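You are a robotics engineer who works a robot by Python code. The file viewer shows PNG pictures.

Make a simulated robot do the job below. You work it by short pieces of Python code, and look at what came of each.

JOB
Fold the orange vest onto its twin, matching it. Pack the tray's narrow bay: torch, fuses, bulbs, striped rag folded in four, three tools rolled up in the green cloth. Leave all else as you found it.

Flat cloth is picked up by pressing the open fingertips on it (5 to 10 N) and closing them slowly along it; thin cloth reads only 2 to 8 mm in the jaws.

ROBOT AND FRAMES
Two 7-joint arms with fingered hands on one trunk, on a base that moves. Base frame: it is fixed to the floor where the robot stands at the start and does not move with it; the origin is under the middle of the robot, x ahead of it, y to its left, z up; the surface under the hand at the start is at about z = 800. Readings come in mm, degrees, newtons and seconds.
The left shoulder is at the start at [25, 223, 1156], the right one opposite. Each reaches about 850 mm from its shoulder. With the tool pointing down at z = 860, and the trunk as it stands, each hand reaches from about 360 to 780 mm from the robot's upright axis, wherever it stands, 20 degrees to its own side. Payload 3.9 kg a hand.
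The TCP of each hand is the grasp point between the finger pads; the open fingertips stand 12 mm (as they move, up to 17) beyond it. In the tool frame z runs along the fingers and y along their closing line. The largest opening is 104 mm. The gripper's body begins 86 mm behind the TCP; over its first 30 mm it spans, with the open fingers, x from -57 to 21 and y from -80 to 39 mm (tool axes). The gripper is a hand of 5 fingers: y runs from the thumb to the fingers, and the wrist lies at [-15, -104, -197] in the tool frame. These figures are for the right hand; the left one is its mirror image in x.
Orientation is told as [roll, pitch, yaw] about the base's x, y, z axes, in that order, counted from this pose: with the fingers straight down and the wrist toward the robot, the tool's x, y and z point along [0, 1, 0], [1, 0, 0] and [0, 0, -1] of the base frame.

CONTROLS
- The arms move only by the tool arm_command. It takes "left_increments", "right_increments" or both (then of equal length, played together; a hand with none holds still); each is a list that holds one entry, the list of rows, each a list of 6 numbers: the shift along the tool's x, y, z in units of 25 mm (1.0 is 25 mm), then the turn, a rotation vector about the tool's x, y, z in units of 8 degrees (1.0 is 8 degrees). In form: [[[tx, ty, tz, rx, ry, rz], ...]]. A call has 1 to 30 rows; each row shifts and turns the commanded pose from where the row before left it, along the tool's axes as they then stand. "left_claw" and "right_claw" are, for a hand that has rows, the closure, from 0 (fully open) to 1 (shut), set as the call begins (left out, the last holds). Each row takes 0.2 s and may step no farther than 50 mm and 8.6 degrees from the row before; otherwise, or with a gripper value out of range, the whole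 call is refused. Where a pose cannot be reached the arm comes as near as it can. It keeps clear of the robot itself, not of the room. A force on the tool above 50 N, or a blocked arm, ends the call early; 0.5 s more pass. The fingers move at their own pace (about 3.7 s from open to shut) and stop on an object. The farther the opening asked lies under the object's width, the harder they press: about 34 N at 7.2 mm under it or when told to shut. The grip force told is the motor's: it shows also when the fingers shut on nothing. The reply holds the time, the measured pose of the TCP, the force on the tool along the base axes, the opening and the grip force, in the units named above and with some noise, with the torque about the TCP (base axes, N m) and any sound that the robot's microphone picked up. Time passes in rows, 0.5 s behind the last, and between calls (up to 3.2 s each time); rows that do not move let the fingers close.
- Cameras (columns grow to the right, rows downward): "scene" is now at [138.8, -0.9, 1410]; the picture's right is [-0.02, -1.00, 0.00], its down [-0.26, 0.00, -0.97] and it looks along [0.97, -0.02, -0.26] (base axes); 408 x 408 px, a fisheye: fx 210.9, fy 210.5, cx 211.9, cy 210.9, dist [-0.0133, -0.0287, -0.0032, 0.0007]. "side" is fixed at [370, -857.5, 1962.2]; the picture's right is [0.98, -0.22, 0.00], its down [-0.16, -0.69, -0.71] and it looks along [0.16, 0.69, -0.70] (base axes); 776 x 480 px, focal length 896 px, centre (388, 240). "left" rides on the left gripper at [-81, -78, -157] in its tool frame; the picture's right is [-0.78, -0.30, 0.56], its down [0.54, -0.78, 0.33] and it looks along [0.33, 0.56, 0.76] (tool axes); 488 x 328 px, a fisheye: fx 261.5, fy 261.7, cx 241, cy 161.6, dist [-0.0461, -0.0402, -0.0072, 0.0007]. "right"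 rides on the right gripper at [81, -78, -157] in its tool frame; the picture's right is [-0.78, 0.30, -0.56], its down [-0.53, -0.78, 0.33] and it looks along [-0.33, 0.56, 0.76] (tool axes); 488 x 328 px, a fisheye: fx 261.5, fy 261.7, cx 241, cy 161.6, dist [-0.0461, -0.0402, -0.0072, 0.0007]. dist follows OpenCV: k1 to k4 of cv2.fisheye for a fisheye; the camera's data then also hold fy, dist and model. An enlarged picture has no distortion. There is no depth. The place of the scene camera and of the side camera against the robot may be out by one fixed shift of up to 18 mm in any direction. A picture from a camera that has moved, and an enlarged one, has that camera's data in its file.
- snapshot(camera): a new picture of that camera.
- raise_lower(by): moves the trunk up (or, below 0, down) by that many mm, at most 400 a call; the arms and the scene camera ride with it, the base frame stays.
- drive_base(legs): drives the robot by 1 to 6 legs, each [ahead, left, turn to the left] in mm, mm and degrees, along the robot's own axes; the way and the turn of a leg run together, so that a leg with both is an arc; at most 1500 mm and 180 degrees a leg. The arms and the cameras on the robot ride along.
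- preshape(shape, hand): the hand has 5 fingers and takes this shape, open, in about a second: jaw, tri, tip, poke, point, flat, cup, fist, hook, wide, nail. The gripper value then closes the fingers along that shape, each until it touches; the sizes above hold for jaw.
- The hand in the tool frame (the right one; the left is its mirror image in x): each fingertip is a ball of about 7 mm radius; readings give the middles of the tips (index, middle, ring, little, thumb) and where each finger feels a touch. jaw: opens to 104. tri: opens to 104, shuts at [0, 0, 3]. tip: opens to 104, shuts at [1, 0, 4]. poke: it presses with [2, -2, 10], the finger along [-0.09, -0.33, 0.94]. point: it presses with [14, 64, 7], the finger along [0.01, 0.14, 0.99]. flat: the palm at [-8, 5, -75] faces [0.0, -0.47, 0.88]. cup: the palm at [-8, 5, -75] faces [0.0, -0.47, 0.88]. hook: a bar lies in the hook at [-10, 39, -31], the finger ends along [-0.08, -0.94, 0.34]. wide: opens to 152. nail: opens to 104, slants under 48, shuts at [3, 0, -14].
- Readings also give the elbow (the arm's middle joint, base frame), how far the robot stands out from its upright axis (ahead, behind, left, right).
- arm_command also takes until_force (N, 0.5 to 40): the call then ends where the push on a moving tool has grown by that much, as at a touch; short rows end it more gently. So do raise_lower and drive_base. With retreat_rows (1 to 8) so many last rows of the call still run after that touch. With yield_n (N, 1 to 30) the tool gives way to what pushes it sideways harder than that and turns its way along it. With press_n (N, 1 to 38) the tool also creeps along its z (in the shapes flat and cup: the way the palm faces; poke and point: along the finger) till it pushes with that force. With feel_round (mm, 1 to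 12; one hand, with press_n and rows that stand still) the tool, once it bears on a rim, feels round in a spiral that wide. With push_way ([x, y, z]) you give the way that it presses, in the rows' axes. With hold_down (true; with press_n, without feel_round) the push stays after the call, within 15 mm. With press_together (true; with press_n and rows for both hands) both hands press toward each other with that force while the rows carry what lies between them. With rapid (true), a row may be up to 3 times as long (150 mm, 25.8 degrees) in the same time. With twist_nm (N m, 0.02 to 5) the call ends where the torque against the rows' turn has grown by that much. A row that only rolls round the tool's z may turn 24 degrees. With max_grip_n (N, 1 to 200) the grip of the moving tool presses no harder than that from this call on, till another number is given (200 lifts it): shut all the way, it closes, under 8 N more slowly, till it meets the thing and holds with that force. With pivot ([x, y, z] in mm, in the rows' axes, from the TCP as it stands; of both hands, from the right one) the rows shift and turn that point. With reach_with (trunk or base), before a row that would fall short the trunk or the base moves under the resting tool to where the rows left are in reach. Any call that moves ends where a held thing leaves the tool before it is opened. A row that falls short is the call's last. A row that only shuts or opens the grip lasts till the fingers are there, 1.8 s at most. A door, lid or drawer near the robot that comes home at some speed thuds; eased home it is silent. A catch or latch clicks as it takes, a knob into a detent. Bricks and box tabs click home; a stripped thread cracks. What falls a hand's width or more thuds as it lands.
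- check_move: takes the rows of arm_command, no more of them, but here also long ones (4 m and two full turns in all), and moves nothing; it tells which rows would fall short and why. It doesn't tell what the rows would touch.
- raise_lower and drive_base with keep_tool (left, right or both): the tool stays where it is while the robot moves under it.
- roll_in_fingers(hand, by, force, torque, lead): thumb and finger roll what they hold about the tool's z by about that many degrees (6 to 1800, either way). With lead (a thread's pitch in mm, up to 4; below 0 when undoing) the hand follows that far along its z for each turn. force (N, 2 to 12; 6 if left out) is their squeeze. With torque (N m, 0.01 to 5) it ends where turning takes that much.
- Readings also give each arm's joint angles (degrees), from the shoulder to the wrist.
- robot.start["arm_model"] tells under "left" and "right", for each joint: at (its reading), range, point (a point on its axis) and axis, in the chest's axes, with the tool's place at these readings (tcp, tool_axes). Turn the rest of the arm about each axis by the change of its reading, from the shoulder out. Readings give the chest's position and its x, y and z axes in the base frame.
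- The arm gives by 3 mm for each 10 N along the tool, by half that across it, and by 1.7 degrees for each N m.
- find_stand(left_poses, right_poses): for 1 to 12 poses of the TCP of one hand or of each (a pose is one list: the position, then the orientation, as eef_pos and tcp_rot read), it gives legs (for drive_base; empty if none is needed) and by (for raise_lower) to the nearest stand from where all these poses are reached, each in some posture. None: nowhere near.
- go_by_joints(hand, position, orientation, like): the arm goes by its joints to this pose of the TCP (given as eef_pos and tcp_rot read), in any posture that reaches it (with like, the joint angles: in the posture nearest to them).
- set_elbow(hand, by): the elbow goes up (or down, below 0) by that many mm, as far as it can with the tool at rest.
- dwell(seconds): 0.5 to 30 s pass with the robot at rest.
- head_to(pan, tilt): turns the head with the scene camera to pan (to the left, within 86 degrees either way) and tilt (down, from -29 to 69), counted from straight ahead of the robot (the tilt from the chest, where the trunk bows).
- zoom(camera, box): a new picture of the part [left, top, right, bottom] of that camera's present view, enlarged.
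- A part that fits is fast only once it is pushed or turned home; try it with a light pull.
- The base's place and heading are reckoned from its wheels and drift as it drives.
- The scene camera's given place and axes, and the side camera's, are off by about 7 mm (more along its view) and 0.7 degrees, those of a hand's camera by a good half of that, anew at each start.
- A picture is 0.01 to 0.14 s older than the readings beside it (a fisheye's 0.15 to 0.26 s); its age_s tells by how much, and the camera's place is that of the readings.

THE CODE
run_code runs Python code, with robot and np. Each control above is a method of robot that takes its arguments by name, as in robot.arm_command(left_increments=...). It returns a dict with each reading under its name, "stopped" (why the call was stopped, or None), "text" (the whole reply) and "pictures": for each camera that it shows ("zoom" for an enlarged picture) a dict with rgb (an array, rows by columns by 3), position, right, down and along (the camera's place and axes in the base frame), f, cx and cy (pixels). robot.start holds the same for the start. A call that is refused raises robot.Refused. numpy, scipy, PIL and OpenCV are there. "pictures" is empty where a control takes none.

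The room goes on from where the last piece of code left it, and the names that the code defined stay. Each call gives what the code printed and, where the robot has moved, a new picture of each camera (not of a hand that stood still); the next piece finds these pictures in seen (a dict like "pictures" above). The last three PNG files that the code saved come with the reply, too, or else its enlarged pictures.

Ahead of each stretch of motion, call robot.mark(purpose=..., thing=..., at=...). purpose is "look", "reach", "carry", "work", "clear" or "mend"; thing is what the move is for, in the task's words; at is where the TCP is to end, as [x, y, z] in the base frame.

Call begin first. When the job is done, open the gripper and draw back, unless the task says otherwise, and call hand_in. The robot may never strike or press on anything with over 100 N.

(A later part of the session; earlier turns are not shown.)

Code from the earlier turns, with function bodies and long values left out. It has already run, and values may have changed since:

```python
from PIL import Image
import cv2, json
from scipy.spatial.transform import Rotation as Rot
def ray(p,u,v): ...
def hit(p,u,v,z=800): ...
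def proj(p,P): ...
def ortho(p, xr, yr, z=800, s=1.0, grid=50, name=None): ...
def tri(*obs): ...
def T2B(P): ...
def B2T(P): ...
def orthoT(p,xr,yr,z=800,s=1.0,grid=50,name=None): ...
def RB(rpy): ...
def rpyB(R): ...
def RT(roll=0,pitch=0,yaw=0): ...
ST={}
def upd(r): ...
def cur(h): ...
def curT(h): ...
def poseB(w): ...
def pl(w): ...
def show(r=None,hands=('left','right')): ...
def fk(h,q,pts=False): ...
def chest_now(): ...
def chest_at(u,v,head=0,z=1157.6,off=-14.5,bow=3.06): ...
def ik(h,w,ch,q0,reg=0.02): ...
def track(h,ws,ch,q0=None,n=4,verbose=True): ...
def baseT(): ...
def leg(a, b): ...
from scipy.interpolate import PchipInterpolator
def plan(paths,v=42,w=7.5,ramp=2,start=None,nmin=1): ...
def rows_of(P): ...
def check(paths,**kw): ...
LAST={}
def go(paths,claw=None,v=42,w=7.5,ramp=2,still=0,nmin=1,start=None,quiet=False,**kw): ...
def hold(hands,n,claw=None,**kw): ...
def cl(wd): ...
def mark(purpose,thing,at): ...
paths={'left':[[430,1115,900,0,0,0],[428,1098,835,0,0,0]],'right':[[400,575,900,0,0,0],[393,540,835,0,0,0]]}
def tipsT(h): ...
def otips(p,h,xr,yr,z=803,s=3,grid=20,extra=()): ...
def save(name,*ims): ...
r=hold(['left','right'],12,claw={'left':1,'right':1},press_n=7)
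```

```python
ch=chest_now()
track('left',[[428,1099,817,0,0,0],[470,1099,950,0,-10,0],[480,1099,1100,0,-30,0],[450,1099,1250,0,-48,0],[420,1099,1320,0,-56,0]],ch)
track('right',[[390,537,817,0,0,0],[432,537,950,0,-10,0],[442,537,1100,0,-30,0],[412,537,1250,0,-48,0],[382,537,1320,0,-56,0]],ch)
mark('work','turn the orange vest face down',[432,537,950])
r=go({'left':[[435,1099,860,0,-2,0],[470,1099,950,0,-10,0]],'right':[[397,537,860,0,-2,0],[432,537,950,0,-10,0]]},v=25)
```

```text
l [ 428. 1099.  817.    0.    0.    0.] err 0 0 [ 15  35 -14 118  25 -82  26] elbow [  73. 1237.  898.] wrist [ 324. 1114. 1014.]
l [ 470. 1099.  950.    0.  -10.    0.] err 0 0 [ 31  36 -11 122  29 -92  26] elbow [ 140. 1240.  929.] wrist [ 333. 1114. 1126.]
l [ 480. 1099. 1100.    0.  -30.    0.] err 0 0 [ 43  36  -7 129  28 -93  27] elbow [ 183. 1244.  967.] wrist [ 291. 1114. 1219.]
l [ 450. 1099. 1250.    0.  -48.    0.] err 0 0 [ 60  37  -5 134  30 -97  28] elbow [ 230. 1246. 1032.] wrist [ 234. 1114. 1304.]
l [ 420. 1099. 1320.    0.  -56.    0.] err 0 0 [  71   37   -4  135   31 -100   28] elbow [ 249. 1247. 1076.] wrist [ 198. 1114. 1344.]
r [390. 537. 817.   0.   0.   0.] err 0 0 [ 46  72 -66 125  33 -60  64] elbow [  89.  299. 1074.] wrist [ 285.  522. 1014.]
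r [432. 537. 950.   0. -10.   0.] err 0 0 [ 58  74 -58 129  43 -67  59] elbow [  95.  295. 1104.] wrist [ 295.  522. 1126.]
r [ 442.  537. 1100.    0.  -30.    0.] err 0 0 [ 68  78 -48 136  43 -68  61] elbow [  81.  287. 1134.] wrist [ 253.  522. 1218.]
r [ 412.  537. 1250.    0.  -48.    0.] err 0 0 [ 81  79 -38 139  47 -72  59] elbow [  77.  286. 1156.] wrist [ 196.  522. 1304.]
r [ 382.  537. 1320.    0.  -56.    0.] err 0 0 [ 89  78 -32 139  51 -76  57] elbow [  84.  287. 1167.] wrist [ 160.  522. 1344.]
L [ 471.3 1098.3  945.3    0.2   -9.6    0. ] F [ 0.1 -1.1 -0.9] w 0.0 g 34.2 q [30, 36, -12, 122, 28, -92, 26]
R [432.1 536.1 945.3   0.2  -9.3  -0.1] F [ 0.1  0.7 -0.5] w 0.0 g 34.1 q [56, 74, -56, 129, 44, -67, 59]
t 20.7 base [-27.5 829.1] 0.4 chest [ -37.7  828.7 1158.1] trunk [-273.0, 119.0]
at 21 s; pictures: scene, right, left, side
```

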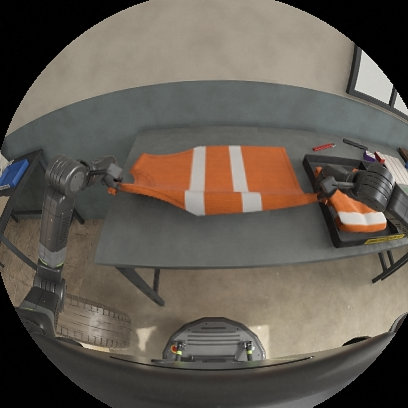

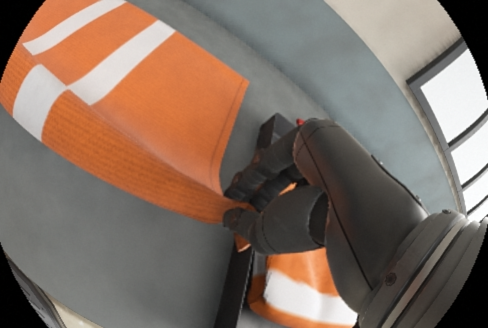

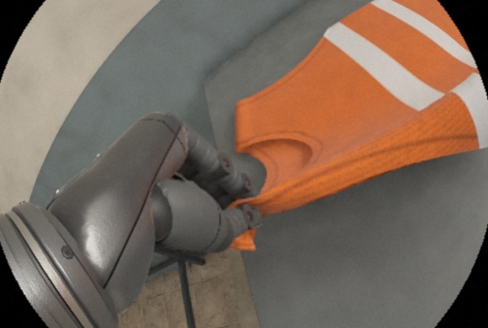

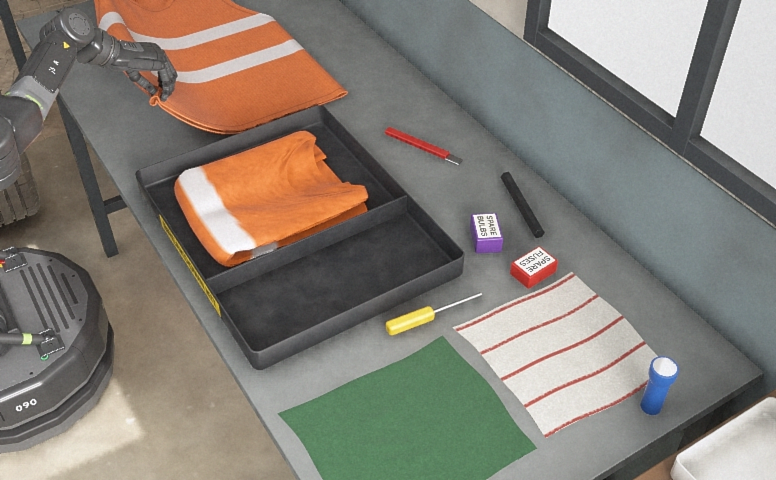

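```python
s=robot.snapshot(camera='scene'); print([k for k in s.keys()])
if 'left_eef_pos' in s: upd(s); show()
mark('work','turn the orange vest face down',[380,537,1310])
r=go({'left':[[480,1102,1100,0,-30,0],[445,1104,1250,0,-48,0],[415,1104,1310,0,-55,0]],'right':[[445,541,1100,0,-30,0],[415,543,1250,0,-48,0],[385,543,1310,0,-55,0]]},v=25,still=3,
     start={'left':[470,1099,950,0,-10,0],'right':[432,537,950,0,-10,0]})
```

```text
['stopped', 'text', 'taken', 'pictures']
L [ 418.6 1102.7 1305.9    0.3  -54.4    0. ] F [-0.2 -1.2 -1.2] w 0.0 g 34.1 q [69, 38, -4, 136, 32, -102, 29]
R [ 387.6  542.  1304.9    0.1  -54.7   -0.4] F [ 0.   0.  -1.5] w 0.0 g 34.3 q [88, 77, -33, 140, 50, -77, 58]
t 25.5 base [-27.5 829.1] 0.4 chest [ -37.8  828.8 1157.6] trunk [-273.0, 119.0]
at 26 s; pictures: scene, right, left, side
```

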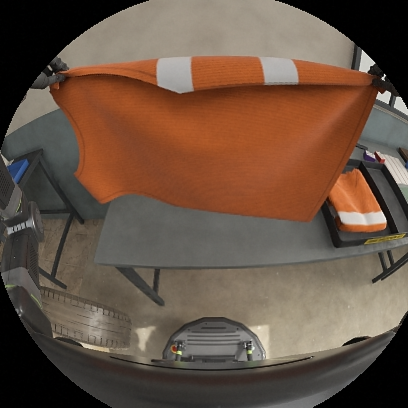

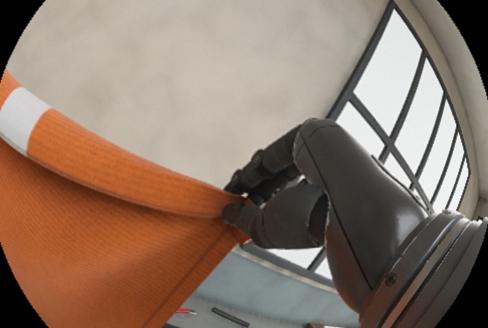

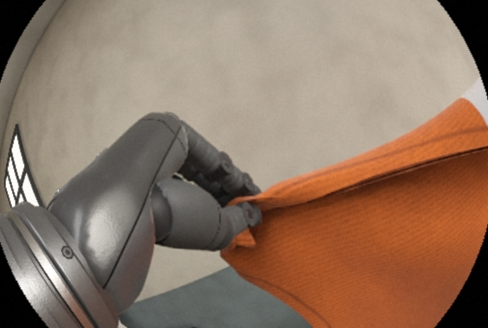

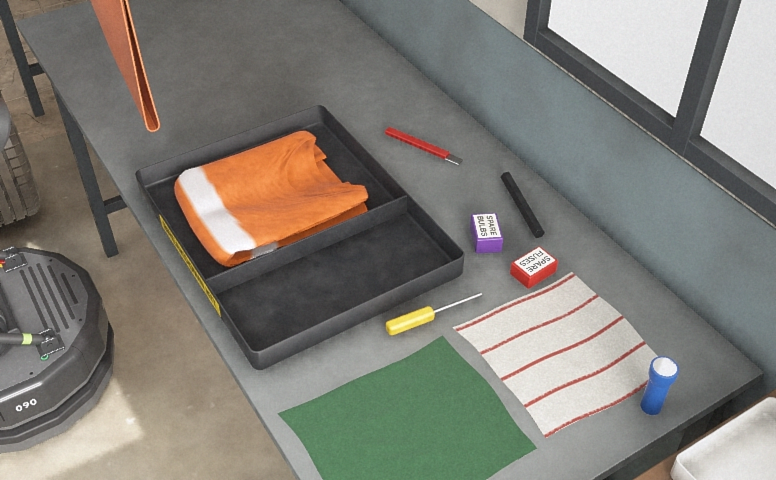

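```python
S2=dict(seen)
X,e=tri((S2['scene'],310,222),(S2['side'],153,131)); print(B2T(X),e)
def hit_u(p,u,v,U):
    o=B2T(p['position']); d=B2T(ray(p,u,v)); return o+d*(U-o[0])/d[0]
for px in [(310,222),(240,215),(180,207),(150,197),(103,203),(75,172),(52,92),(160,85),(190,93),(297,85)]:
    print(px,hit_u(S2['scene'],*px,400))
z=robot.zoom(camera='scene',box=[40,50,230,230]); z=robot.zoom(camera='side',box=[60,0,260,140])
```

```text
[416.2 535.7 849.8] [3.5 3.5]
(310, 222) [400.  546.9 867.7]
(240, 215) [400.  759.6 902.3]
(180, 207) [400.  909.6 934.6]
(150, 197) [400.  977.6 972.9]
(103, 203) [ 400.  1117.1  951.7]
(75, 172) [ 400.  1150.  1067.9]
(52, 92) [ 400.  1121.6 1277.3]
(160, 85) [ 400.   910.1 1237.4]
(190, 93) [ 400.   864.9 1219.6]
(297, 85) [ 400.   699.5 1246.1]
at 30 s; pictures: 045_zoom.png, 046_zoom.png
```

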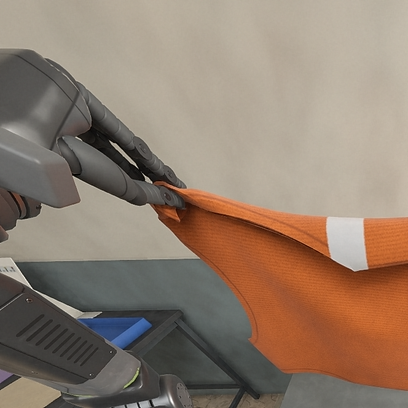

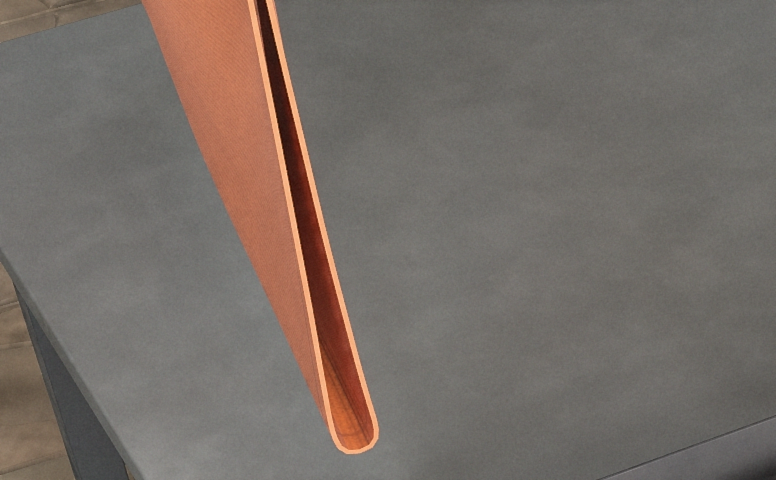

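```python
ch=chest_now()
Rp=[[388,542,1265,0,-52,0],[450,542,1240,0,-48,0],[550,542,1142,0,-38,0]]
Lp=[[412,1104,1228,0,-48,0],[452,1104,1200,0,-45,0],[550,1104,1102,0,-36,0]]
track('right',[curT('right')]+Rp+[[750,542,940,0,-25,0],[785,542,885,0,-22,0],[745,542,835,0,-18,0]],ch)
track('left',[curT('left')]+Lp+[[750,1104,900,0,-25,0],[790,1104,860,0,-22,0],[782,1104,835,0,-18,0]],ch)
check({'left':Lp,'right':Rp},v=20)
mark('work','lay the orange vest face down',Rp[-1])
r=go({'left':Lp,'right':Rp},v=20)
```

```text
r [ 387.6  542.  1304.9    0.1  -54.7   -0.4] err 0 0 [ 88  77 -33 140  49 -77  58] elbow [  90.  289. 1164.] wrist [ 166.  528. 1334.]
r [ 388.  542. 1265.    0.  -52.    0.] err 9 1 [ 98  83 -51 141  50 -70  62] elbow [  57.  281. 1173.] wrist [ 176.  522. 1314.]
r [ 450.  542. 1240.    0.  -48.    0.] err 0 0 [ 94  77 -57 135  41 -68  63] elbow [  94.  290. 1168.] wrist [ 234.  527. 1294.]
r [ 550.  542. 1142.    0.  -38.    0.] err 0 0 [ 85  66 -66 118  34 -60  60] elbow [ 151.  313. 1144.] wrist [ 346.  527. 1233.]
r [750. 542. 940.   0. -25.   0.] err 0 0 [ 79  33 -76  53  43 -32  39] elbow [ 281.  444. 1090.] wrist [ 572.  527. 1075.]
r [785. 542. 885.   0. -22.   0.] err 0 0 [ 79  14 -68  15  69 -22   0] elbow [ 317.  546. 1083.] wrist [ 614.  527. 1029.]
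r [745. 542. 835.   0. -18.   0.] err 0 0 [ 72  24 -73  37  51 -26  26] elbow [ 291.  488. 1052.] wrist [585. 527. 990.]
l [ 418.6 1102.7 1305.9    0.3  -54.4    0. ] err 0 0 [  69   38   -3  136   32 -101   28] elbow [ 245. 1251. 1068.] wrist [ 197. 1117. 1336.]
l [ 412. 1104. 1228.    0.  -48.    0.] err 5 1 [  55   40    1  141   34 -100   30] elbow [ 210. 1262. 1019.] wrist [ 200. 1121. 1287.]
l [ 452. 1104. 1200.    0.  -45.    0.] err 0 0 [ 50  38  -2 137  29 -93  29] elbow [ 202. 1255.  997.] wrist [ 239. 1119. 1266.]
l [ 550. 1104. 1102.    0.  -36.    0.] err 0 0 [ 44  34 -11 118  22 -79  24] elbow [ 196. 1231.  964.] wrist [ 350. 1119. 1200.]
l [ 750. 1104.  900.    0.  -25.    0.] err 0 0 [ 59  16 -23  50  21 -39   8] elbow [ 272. 1138.  995.] wrist [ 572. 1119. 1035.]
l [ 790. 1104.  860.    0.  -22.    0.] err 9 1 [ 76   7 -20   7  33 -20 -13] elbow [ 317. 1085. 1077.] wrist [ 609. 1117. 1004.]
l [ 782. 1104.  835.    0.  -18.    0.] err 14 1 [ 74   7 -20   7  31 -23 -11] elbow [ 315. 1085. 1071.] wrist [ 606. 1116.  991.]
17 rows; every row is in reach
left fingertips at the last pose, as now bent (base frame): [[185.0, 1218.0, 1103.0], [176.0, 1235.0, 1103.0], [162.0, 1248.0, 1102.0], [153.0, 1260.0, 1113.0], [170.0, 1219.0, 1097.0]]
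right fingertips at the last pose, as now bent (base frame): [[361.0, 701.0, 1146.0], [364.0, 682.0, 1143.0], [359.0, 663.0, 1143.0], [357.0, 647.0, 1153.0], [349.0, 692.0, 1138.0]]
L [ 549.9 1104.  1102.6   -0.1  -36.4   -0.1] F [-0.1 -1.2 -0.7] w 0.0 g 34.0 q [44, 33, -10, 119, 22, -79, 23]
R [ 550.2  542.1 1142.5   -0.1  -38.     0.1] F [-0.2  0.2 -1.2] w 0.0 g 34.5 q [72, 63, -48, 118, 34, -64, 53]
t 37.8 base [-27.5 829.1] 0.4 chest [ -37.1  828.8 1158.5] trunk [-273.0, 119.0]
at 38 s; pictures: scene, right, left, side
```

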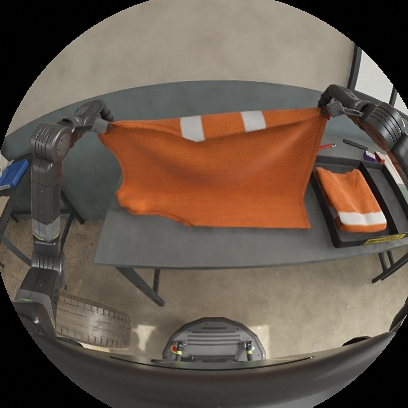

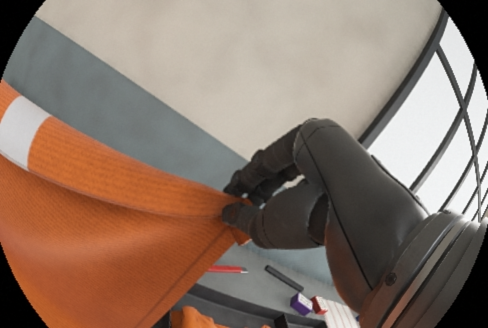

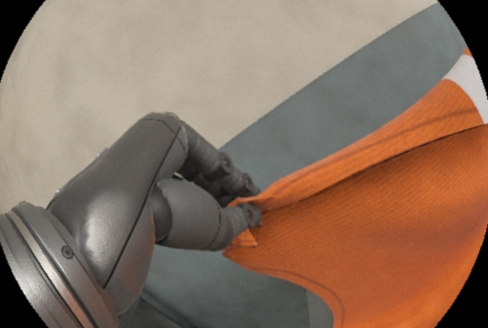

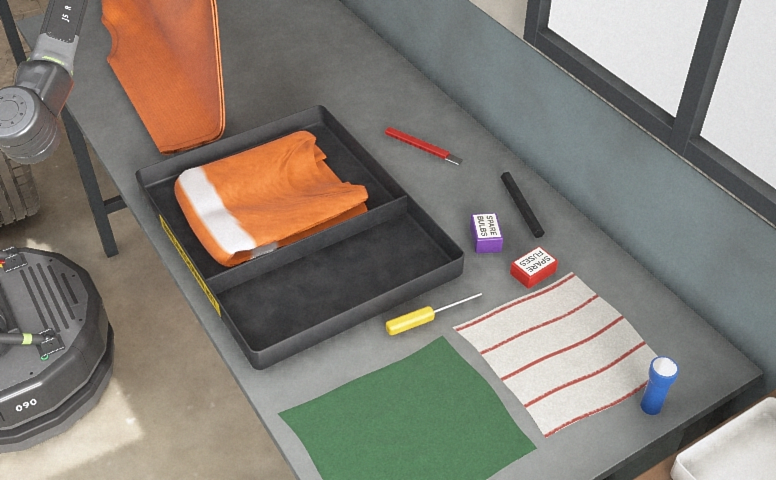

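```python
zv=robot.zoom(camera='scene',box=[90,130,330,260])['pictures']['zoom']
zs=robot.zoom(camera='side',box=[60,0,300,160])['pictures']['zoom']
zl=robot.zoom(camera='scene',box=[105,170,205,245])['pictures']['zoom']
orthoT(zv,(280,700),(400,1250),z=803,s=1.3,grid=50,name='o1.png')
Image.fromarray(zs['rgb']).save('o2.png'); Image.fromarray(cv2.resize(zl['rgb'],None,fx=1.8,fy=1.8,interpolation=cv2.INTER_CUBIC)).save('o3.png')
```

```text
at 39 s; pictures: o1.png, o2.png, o3.png
```

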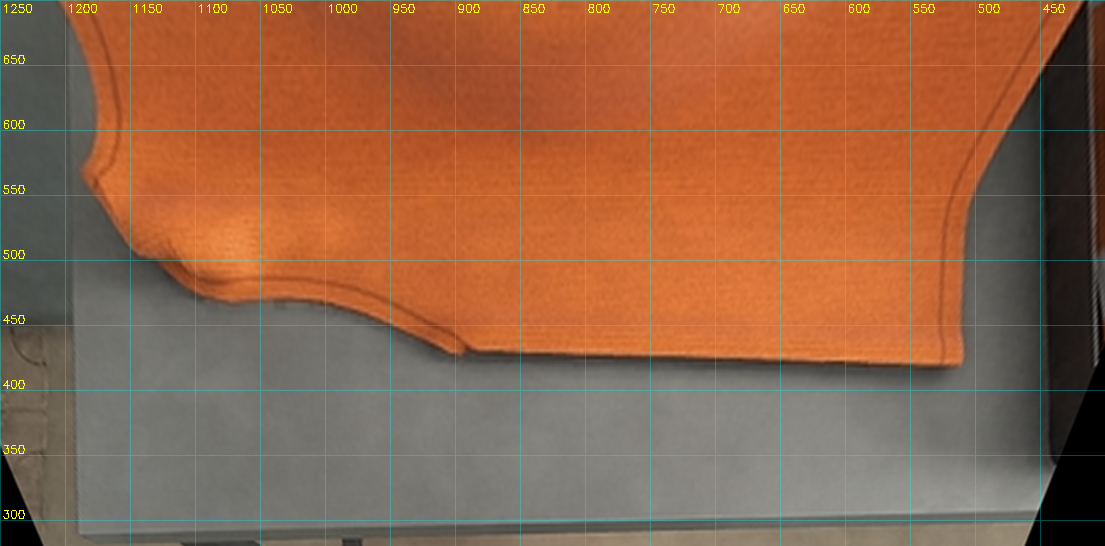

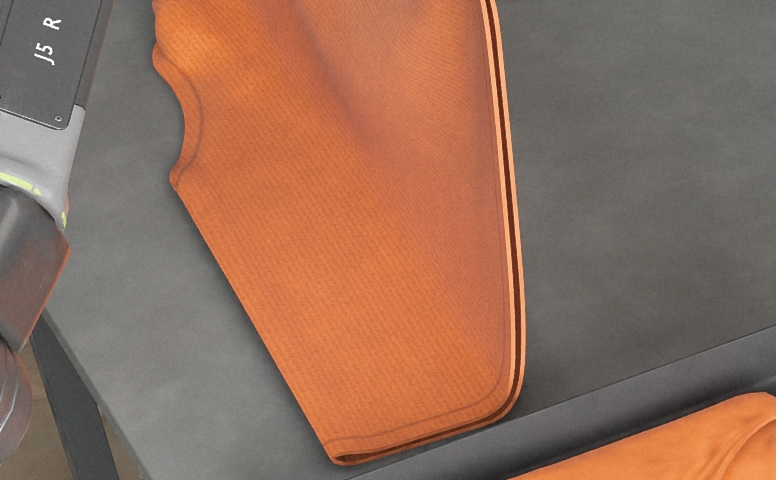

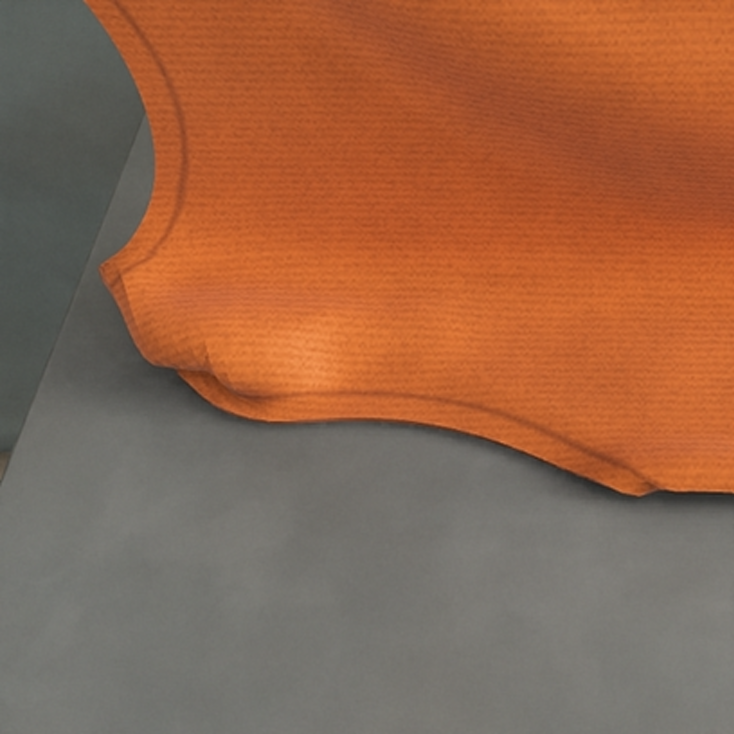

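```python
mark('work','lay the orange vest face down',[620,542,1142])
r=upd(robot.drive_base(legs=[[70,0,0]])); show(r)
zv=robot.zoom(camera='scene',box=[90,130,330,280])['pictures']['zoom']
zl=robot.zoom(camera='scene',box=[100,170,210,265])['pictures']['zoom']
orthoT(zv,(280,700),(400,1250),z=803,s=1.3,grid=50,name='o1.png')
Image.fromarray(cv2.resize(zl['rgb'],None,fx=1.8,fy=1.8,interpolation=cv2.INTER_CUBIC)).save('o3.png')
```

```text
L [ 620.  1104.  1103.2   -0.1  -36.2   -0.1] F [ 0.  -0.9 -0.6] w 0.0 g 34.4 q [44, 33, -10, 119, 22, -79, 23]
R [ 620.6  543.1 1142.8   -0.1  -38.     0.1] F [-0.5  0.1 -1. ] w 0.0 g 34.3 q [72, 63, -48, 118, 34, -64, 53]
t 40.6 base [ 49.7 829.6] 0.4 chest [  34.   829.2 1158.5] trunk [-273.0, 118.0]
at 41 s; pictures: scene, right, left, side, o1.png, o3.png
```

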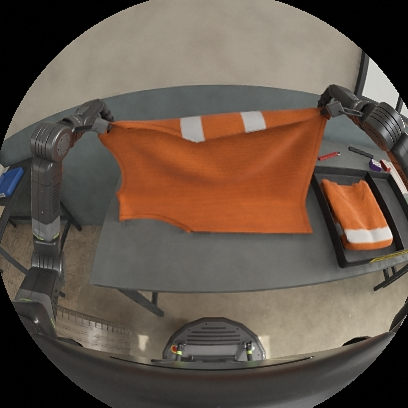

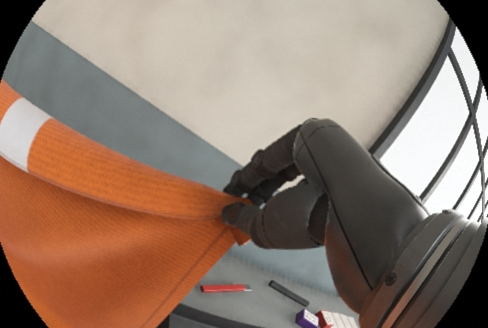

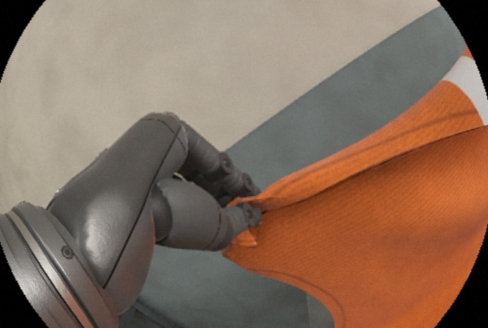

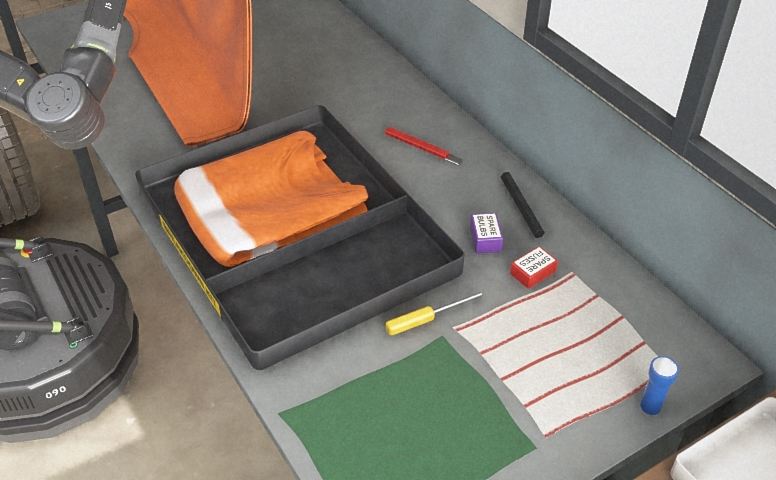

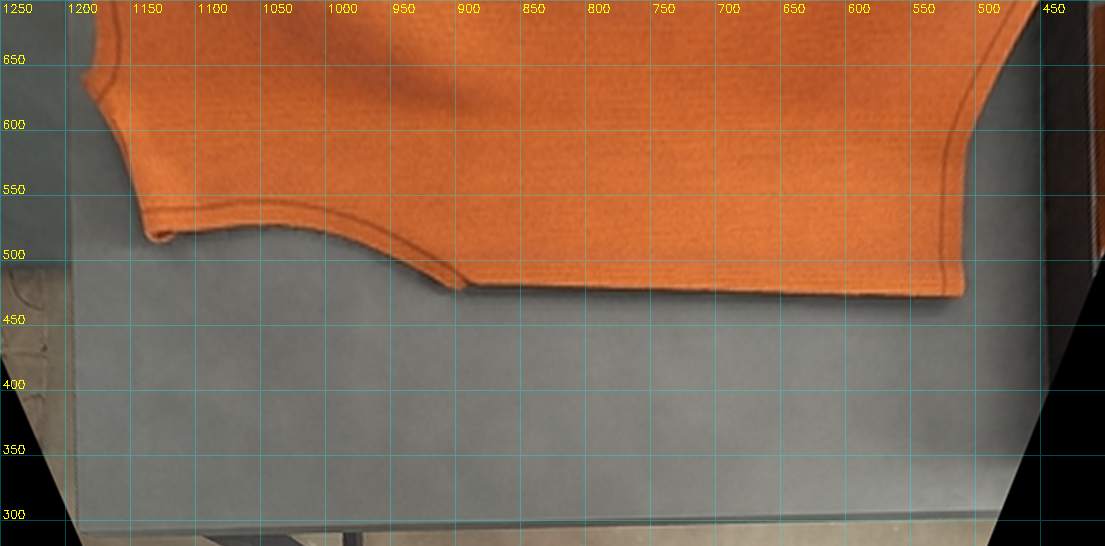

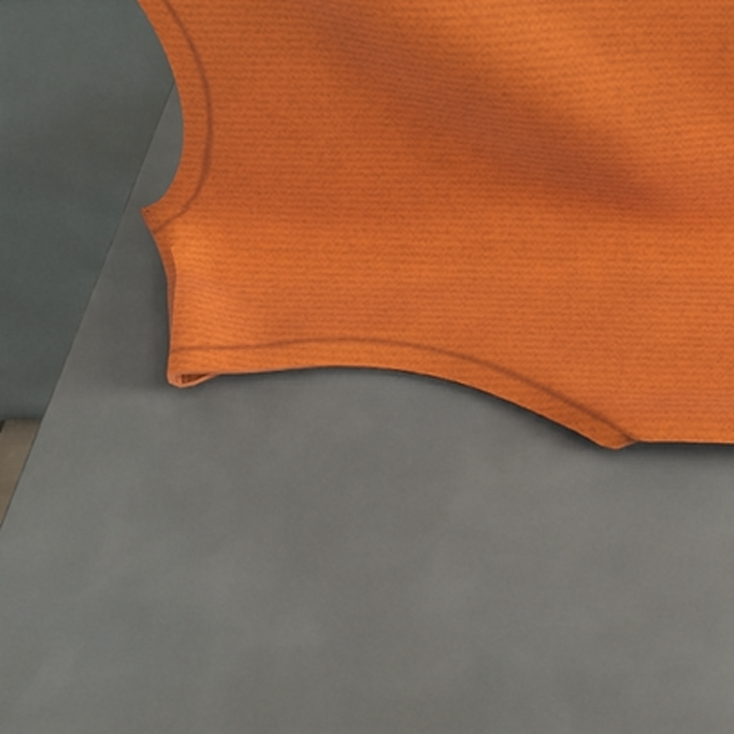

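```python
Rp=[[680,543,1070,0,-34,0],[780,543,970,0,-30,0],[845,543,900,0,-28,0],[845,543,868,0,-26,0],[818,543,838,0,-24,0]]
Lp=[[680,1104,1038,0,-34,0],[780,1104,938,0,-30,0],[850,1104,878,0,-28,0],[870,1104,856,0,-26,0],[860,1104,838,0,-24,0]]
ch=chest_now()
track('right',[curT('right')]+Rp,ch); track('left',[curT('left')]+Lp,ch)
check({'left':Lp,'right':Rp},v=20)
print(robot.find_stand(left_poses=[pl(w) for w in Lp],right_poses=[pl(w) for w in Rp])['text'])
```

```text
r [ 620.6  543.1 1142.8   -0.1  -38.     0.1] err 0 0 [ 72  63 -49 118  34 -64  53] elbow [ 233.  322. 1109.] wrist [ 417.  528. 1234.]
r [ 680.  543. 1070.    0.  -34.    0.] err 0 0 [ 68  56 -53 105  29 -57  51] elbow [ 260.  345. 1082.] wrist [ 483.  528. 1175.]
r [780. 543. 970.   0. -30.   0.] err 0 0 [ 68  40 -58  74  27 -41  44] elbow [ 315.  407. 1054.] wrist [ 591.  528. 1088.]
r [845. 543. 900.   0. -28.   0.] err 0 0 [ 72  25 -63  40  37 -24  30] elbow [ 362.  485. 1054.] wrist [ 660.  528. 1025.]
r [845. 543. 868.   0. -26.   0.] err 0 0 [ 71  22 -64  32  43 -21  24] elbow [ 367.  503. 1050.] wrist [665. 528. 999.]
r [818. 543. 838.   0. -24.   0.] err 0 0 [ 66  26 -63  43  34 -24  33] elbow [ 348.  479. 1028.] wrist [642. 528. 976.]
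l [ 620.  1104.  1103.2   -0.1  -36.2   -0.1] err 0 0 [ 44  33 -10 119  22 -79  23] elbow [ 267. 1228.  962.] wrist [ 419. 1120. 1201.]
l [ 680. 1104. 1038.    0.  -34.    0.] err 0 0 [ 42  29 -14 105  18 -66  21] elbow [ 269. 1208.  948.] wrist [ 483. 1119. 1143.]
l [ 780. 1104.  938.    0.  -30.    0.] err 0 0 [ 49  21 -19  72  17 -46  14] elbow [ 308. 1165.  959.] wrist [ 591. 1119. 1057.]
l [ 850. 1104.  878.    0.  -28.    0.] err 0 0 [ 64  12 -23  32  24 -25   2] elbow [ 363. 1115. 1019.] wrist [ 665. 1119. 1003.]
l [ 870. 1104.  856.    0.  -26.    0.] err 12 1 [ 74   7 -20   7  37 -15 -17] elbow [ 386. 1085. 1070.] wrist [ 677. 1117.  989.]
l [ 860. 1104.  838.    0.  -24.    0.] err 10 1 [ 73   7 -19   7  36 -16 -16] elbow [ 384. 1085. 1064.] wrist [ 673. 1117.  977.]
23 rows; left hand would fall short: row 20 (row 20: the arm is stretched; short by 15.0 mm and 1.0 degrees; the last pose is in reach with the trunk moved by -150.0 mm; with reach_with the robot looks for a place from which the rows are in reach)
left fingertips at the last pose, as now bent (base frame): [[480.0, 1317.0, 836.0], [471.0, 1334.0, 836.0], [458.0, 1346.0, 838.0], [450.0, 1360.0, 849.0], [464.0, 1318.0, 833.0]]
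right fingertips at the last pose, as now bent (base frame): [[615.0, 787.0, 837.0], [618.0, 768.0, 836.0], [613.0, 749.0, 837.0], [615.0, 734.0, 849.0], [602.0, 778.0, 833.0]]
legs: [[150.0, 0.0, 0.0]]
by: 0.0
at 43 s; pictures: scene, side
```

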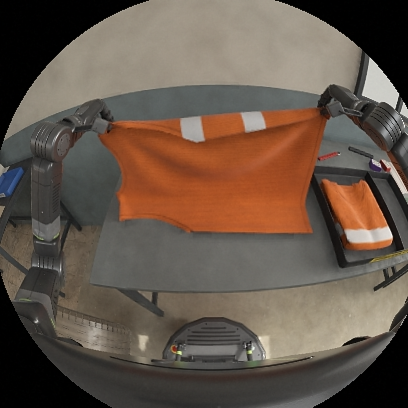

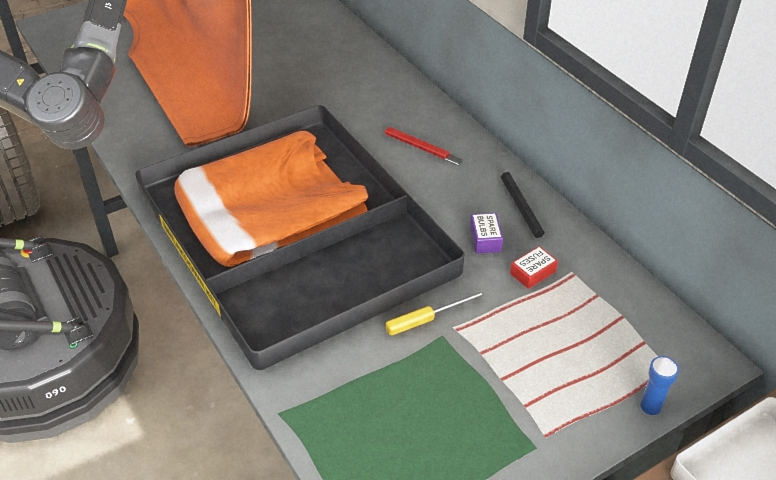

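```python
mark('work','lay the orange vest face down and fold its far side in',[845,543,880])
r=upd(robot.drive_base(legs=[[65,0,0]],keep_tool='both')); show(r)
Rp=[[680,543,1070,0,-32,0],[780,543,970,0,-26,0],[846,543,898,0,-22,0]]
Lp=[[680,1104,1038,0,-32,0],[780,1104,938,0,-26,0],[852,1104,876,0,-22,0]]
check({'left':Lp,'right':Rp},v=22)
r=go({'left':Lp,'right':Rp},v=22)
zv=robot.zoom(camera='scene',box=[90,120,330,280])['pictures']['zoom']
orthoT(zv,(400,950),(400,1250),z=803,s=1.3,grid=50,name='o1.png')
zs=robot.zoom(camera='side',box=[150,0,390,150])['pictures']['zoom']
Image.fromarray(zs['rgb']).save('o2.png')
```

```text
L [ 621.1 1103.8 1102.9   -0.1  -36.2   -0.2] F [-0.1 -1.1 -0.8] w 0.0 g 34.3 q [38, 36, -5, 132, 25, -86, 26]
R [ 621.3  543.1 1142.8   -0.1  -38.     0. ] F [-0.1  0.3 -1.1] w 0.0 g 34.2 q [69, 72, -45, 131, 36, -68, 59]
t 44.8 base [115.6 829.5] 0.1 chest [  99.5  829.7 1158.5] trunk [-273.0, 118.0]
18 rows; every row is in reach
left fingertips at the last pose, as now bent (base frame): [[472.0, 1315.0, 874.0], [463.0, 1332.0, 873.0], [450.0, 1344.0, 875.0], [442.0, 1358.0, 887.0], [456.0, 1316.0, 871.0]]
right fingertips at the last pose, as now bent (base frame): [[642.0, 797.0, 896.0], [644.0, 777.0, 896.0], [640.0, 758.0, 897.0], [642.0, 744.0, 909.0], [629.0, 787.0, 893.0]]
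L [ 852.4 1104.2  875.1   -0.1  -21.9   -0.1] F [-0.  -0.9 -0.1] w 0.0 g 33.2 q [51, 19, -21, 62, 19, -46, 11]
R [846.8 543.7 897.7   0.1 -22.1  -0.1] F [-0.2  0.1 -0.3] w 0.0 g 33.7 q [66, 37, -60, 66, 33, -40, 38]
t 49.2 base [115.5 829.4] 0.1 chest [ 102.3  829.7 1157.5] trunk [-273.0, 118.0]
at 50 s; pictures: scene, right, left, side, o1.png, o2.png
```

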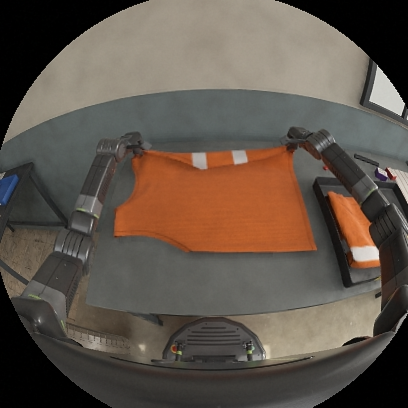

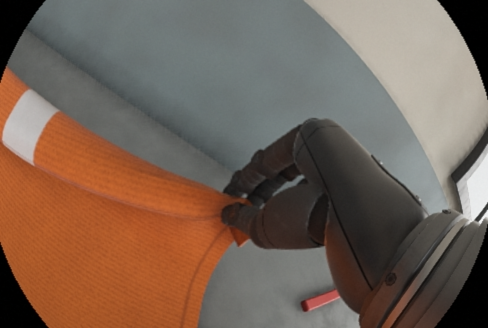

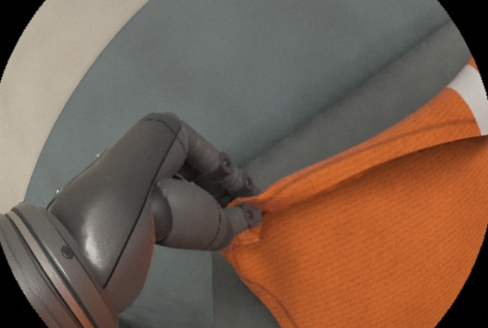

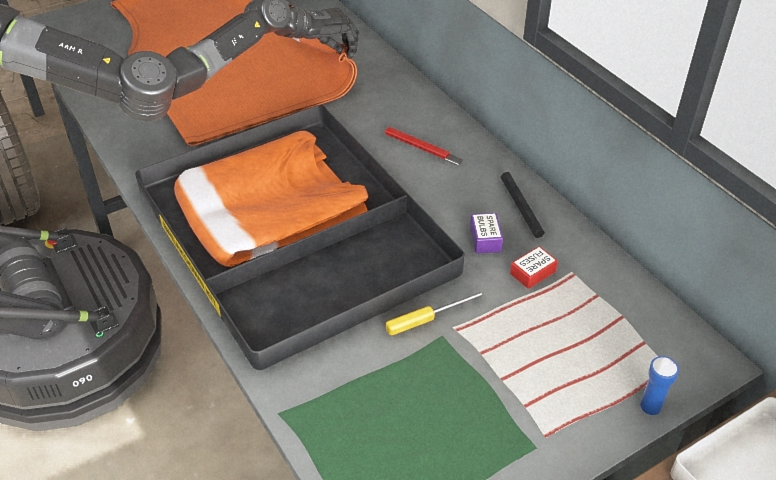

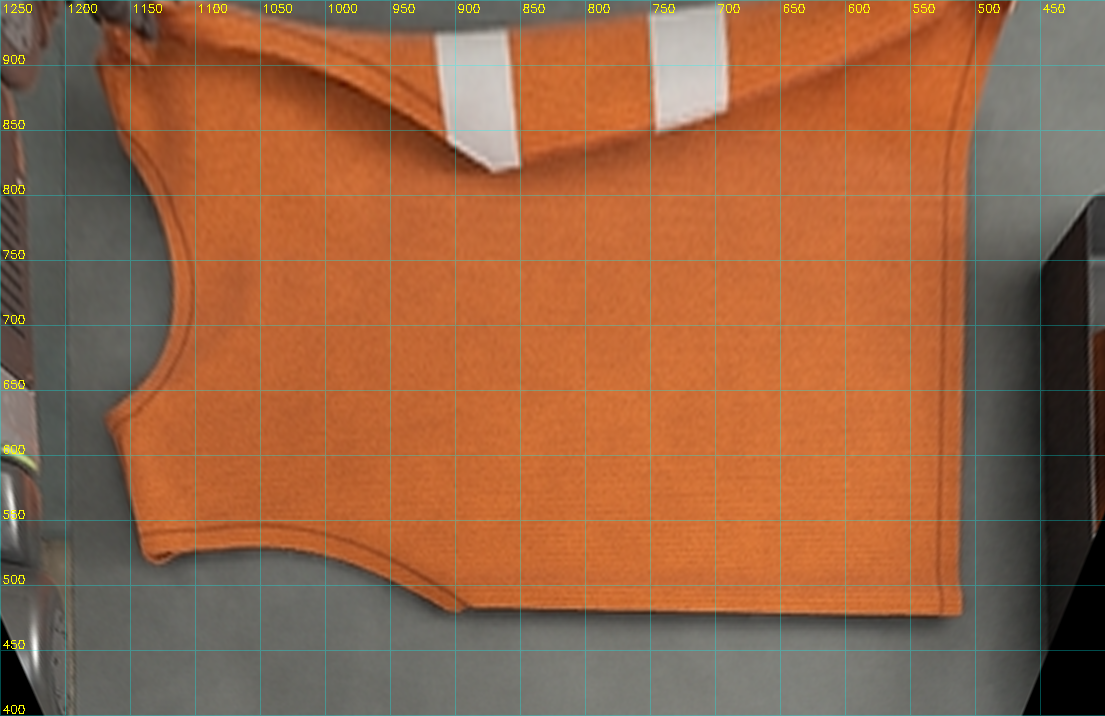

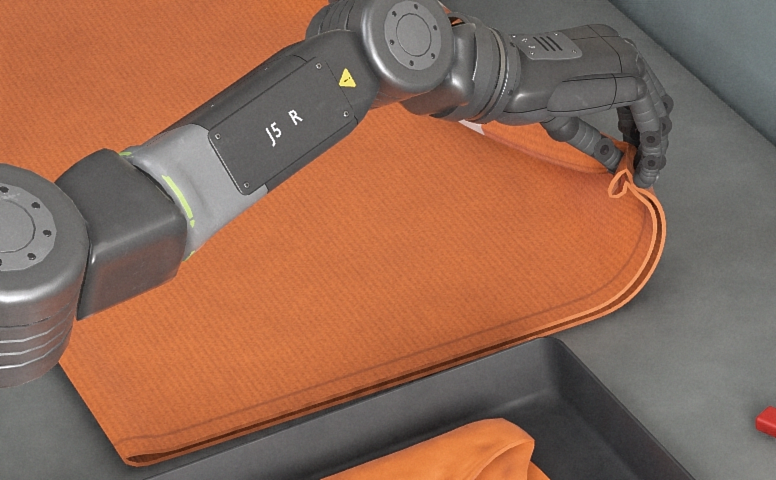

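```python
Rp=[[822,543,874,0,-16,0],[816,543,836,0,-8,0]]
Lp=[[843,1104,860,0,-16,0],[853,1104,836,0,-8,0]]
mark('work','fold the far side of the orange vest in',Rp[-1])
r=go({'left':Lp,'right':Rp},v=14)
def headview(xr,yr,z=806,s=1.3,grid=50,name=None,m=12):
    p=robot.snapshot(camera='scene')['pictures']['scene']
    c=np.array([[x,y,z] for x in np.linspace(*xr,5) for y in np.linspace(*yr,5)]); uv=proj(p,T2B(c))
    lo=np.clip(uv.min(0)-m,0,408); hi=np.clip(uv.max(0)+m,0,408)
    zv=robot.zoom(camera='scene',box=[int(lo[0]),int(lo[1]),int(hi[0]),int(hi[1])])['pictures']['zoom']
    return orthoT(zv,xr,yr,z=z,s=s,grid=grid,name=name),zv
def zoomat(cam,P,half=60):
    p=robot.snapshot(camera=cam)['pictures'][cam]; uv=proj(p,T2B(P)); H,W=p['rgb'].shape[:2]
    hx=half*W/H if cam=='side' else half
    b=[int(np.clip(uv[0]-hx,0,W-2*hx)),int(np.clip(uv[1]-half,0,H-2*half))]; b+= [int(b[0]+2*hx),int(b[1]+2*half)]
    return robot.zoom(camera=cam,box=b)['pictures']['zoom']
a,_=headview((440,950),(450,1220),name='o1.png')
save('o2.png',zoomat('side',[810,540,820],50)['rgb'])
```

```text
L [ 853.1 1104.2  836.2    0.    -8.3    0.1] F [ 0.1 -0.3  0.4] w 0.0 g 33.8 q [60, 15, -23, 43, 24, -52, 5]
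R [816.3 542.3 836.3   0.1  -7.8   0. ] F [0.1 0.1 0.7] w 0.0 g 33.4 q [66, 35, -63, 60, 46, -47, 29]
t 51.7 base [115.5 829.4] 0.1 chest [ 102.4  829.8 1158.1] trunk [-273.0, 118.0]
at 52 s; pictures: scene, right, left, side, o1.png, o2.png
```

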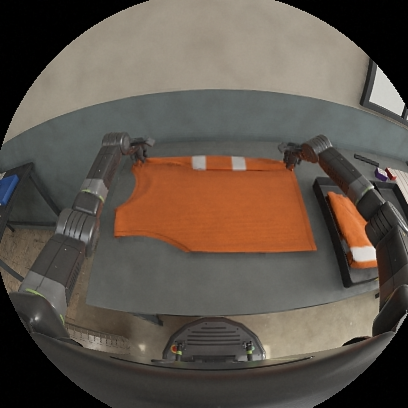

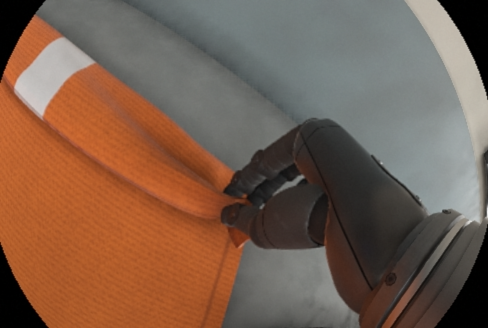

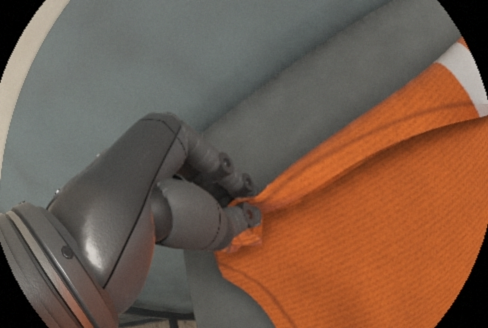

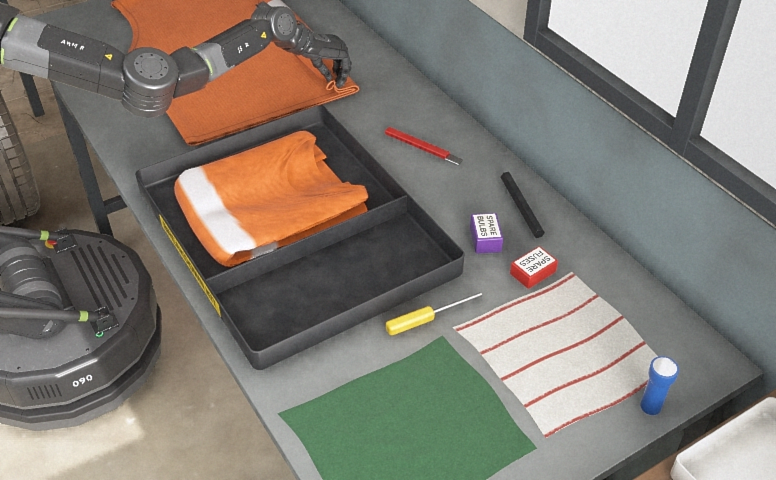

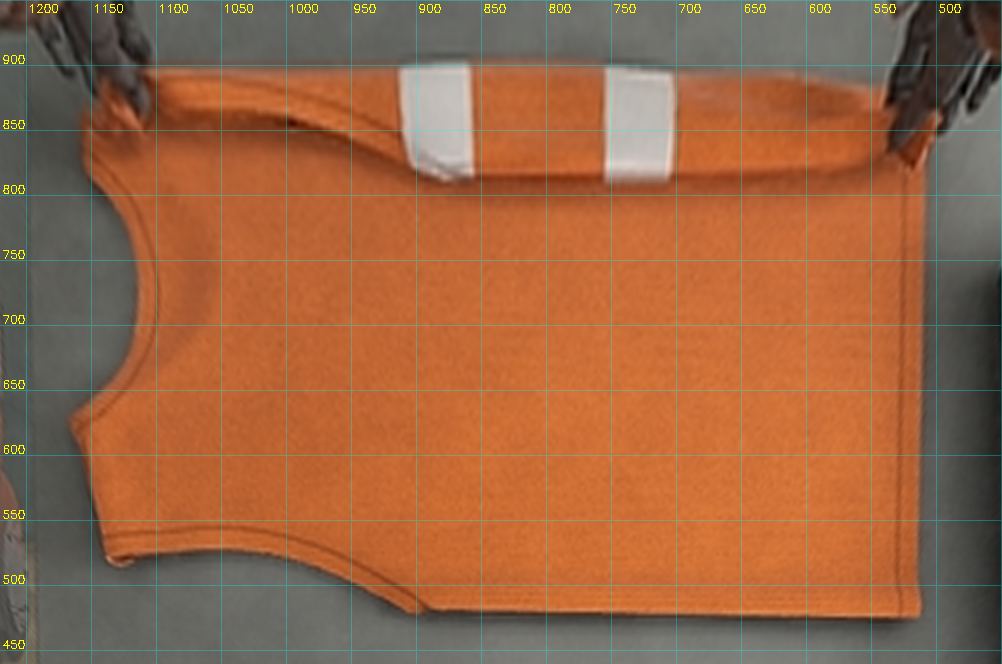

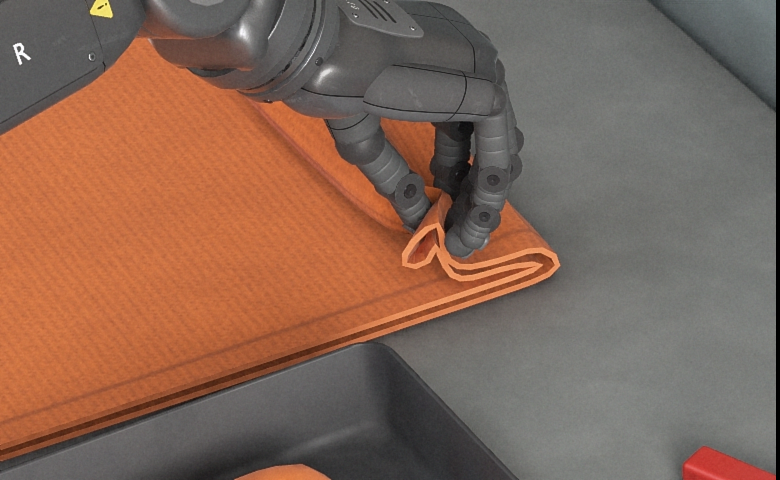

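```python
a=robot.zoom(camera='right',box=[0,10,250,260])['pictures']['zoom']
b=robot.zoom(camera='left',box=[200,20,488,300])['pictures']['zoom']
c=robot.zoom(camera='scene',box=[120,125,230,205])['pictures']['zoom']
save('o1.png',a['rgb'],b['rgb'],c['rgb'])
S=dict(seen)
# armpit corner of the flap
print(B2T(tri((S['scene'],198,170),(S['right'],18,96),(S['left'],484,117))[0]))
```

```text
[846.6 849.5 742.3]
at 52 s; pictures: o1.png
```

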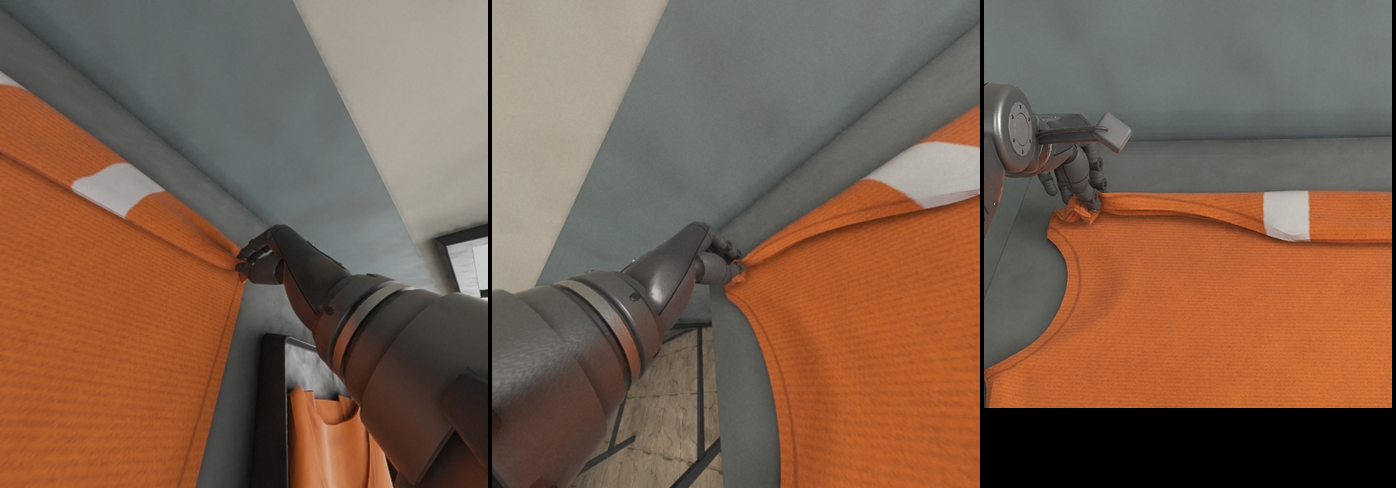

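```python
Rp=[[812,543,880,0,-14,0],[776,543,890,0,-16,0],[782,543,862,0,-12,0],[815,543,835,0,-6,0]]
Lp=[[845,1104,872,0,-14,0],[806,1104,878,0,-16,0],[812,1104,855,0,-12,0],[848,1104,835,0,-6,0]]
mark('mend','lay the far flap of the orange vest flat',Rp[-1])
r=go({'left':Lp,'right':Rp},v=14)
a,_=headview((440,950),(450,1220),name='o1.png')
```

```text
L [ 847.9 1104.8  835.4    0.    -6.    -0.1] F [-0.2 -0.3 -0.1] w 0.0 g 34.0 q [61, 15, -23, 42, 24, -54, 4]
R [814.8 543.2 835.9  -0.3  -6.4   0.2] F [-0.8 -0.1  1.4] w 0.0 g 34.1 q [67, 34, -63, 59, 47, -48, 28]
t 55.0 base [115.5 829.4] 0.1 chest [ 101.9  829.9 1158.7] trunk [-273.0, 118.0]
at 55 s; pictures: scene, left, side, o1.png
```

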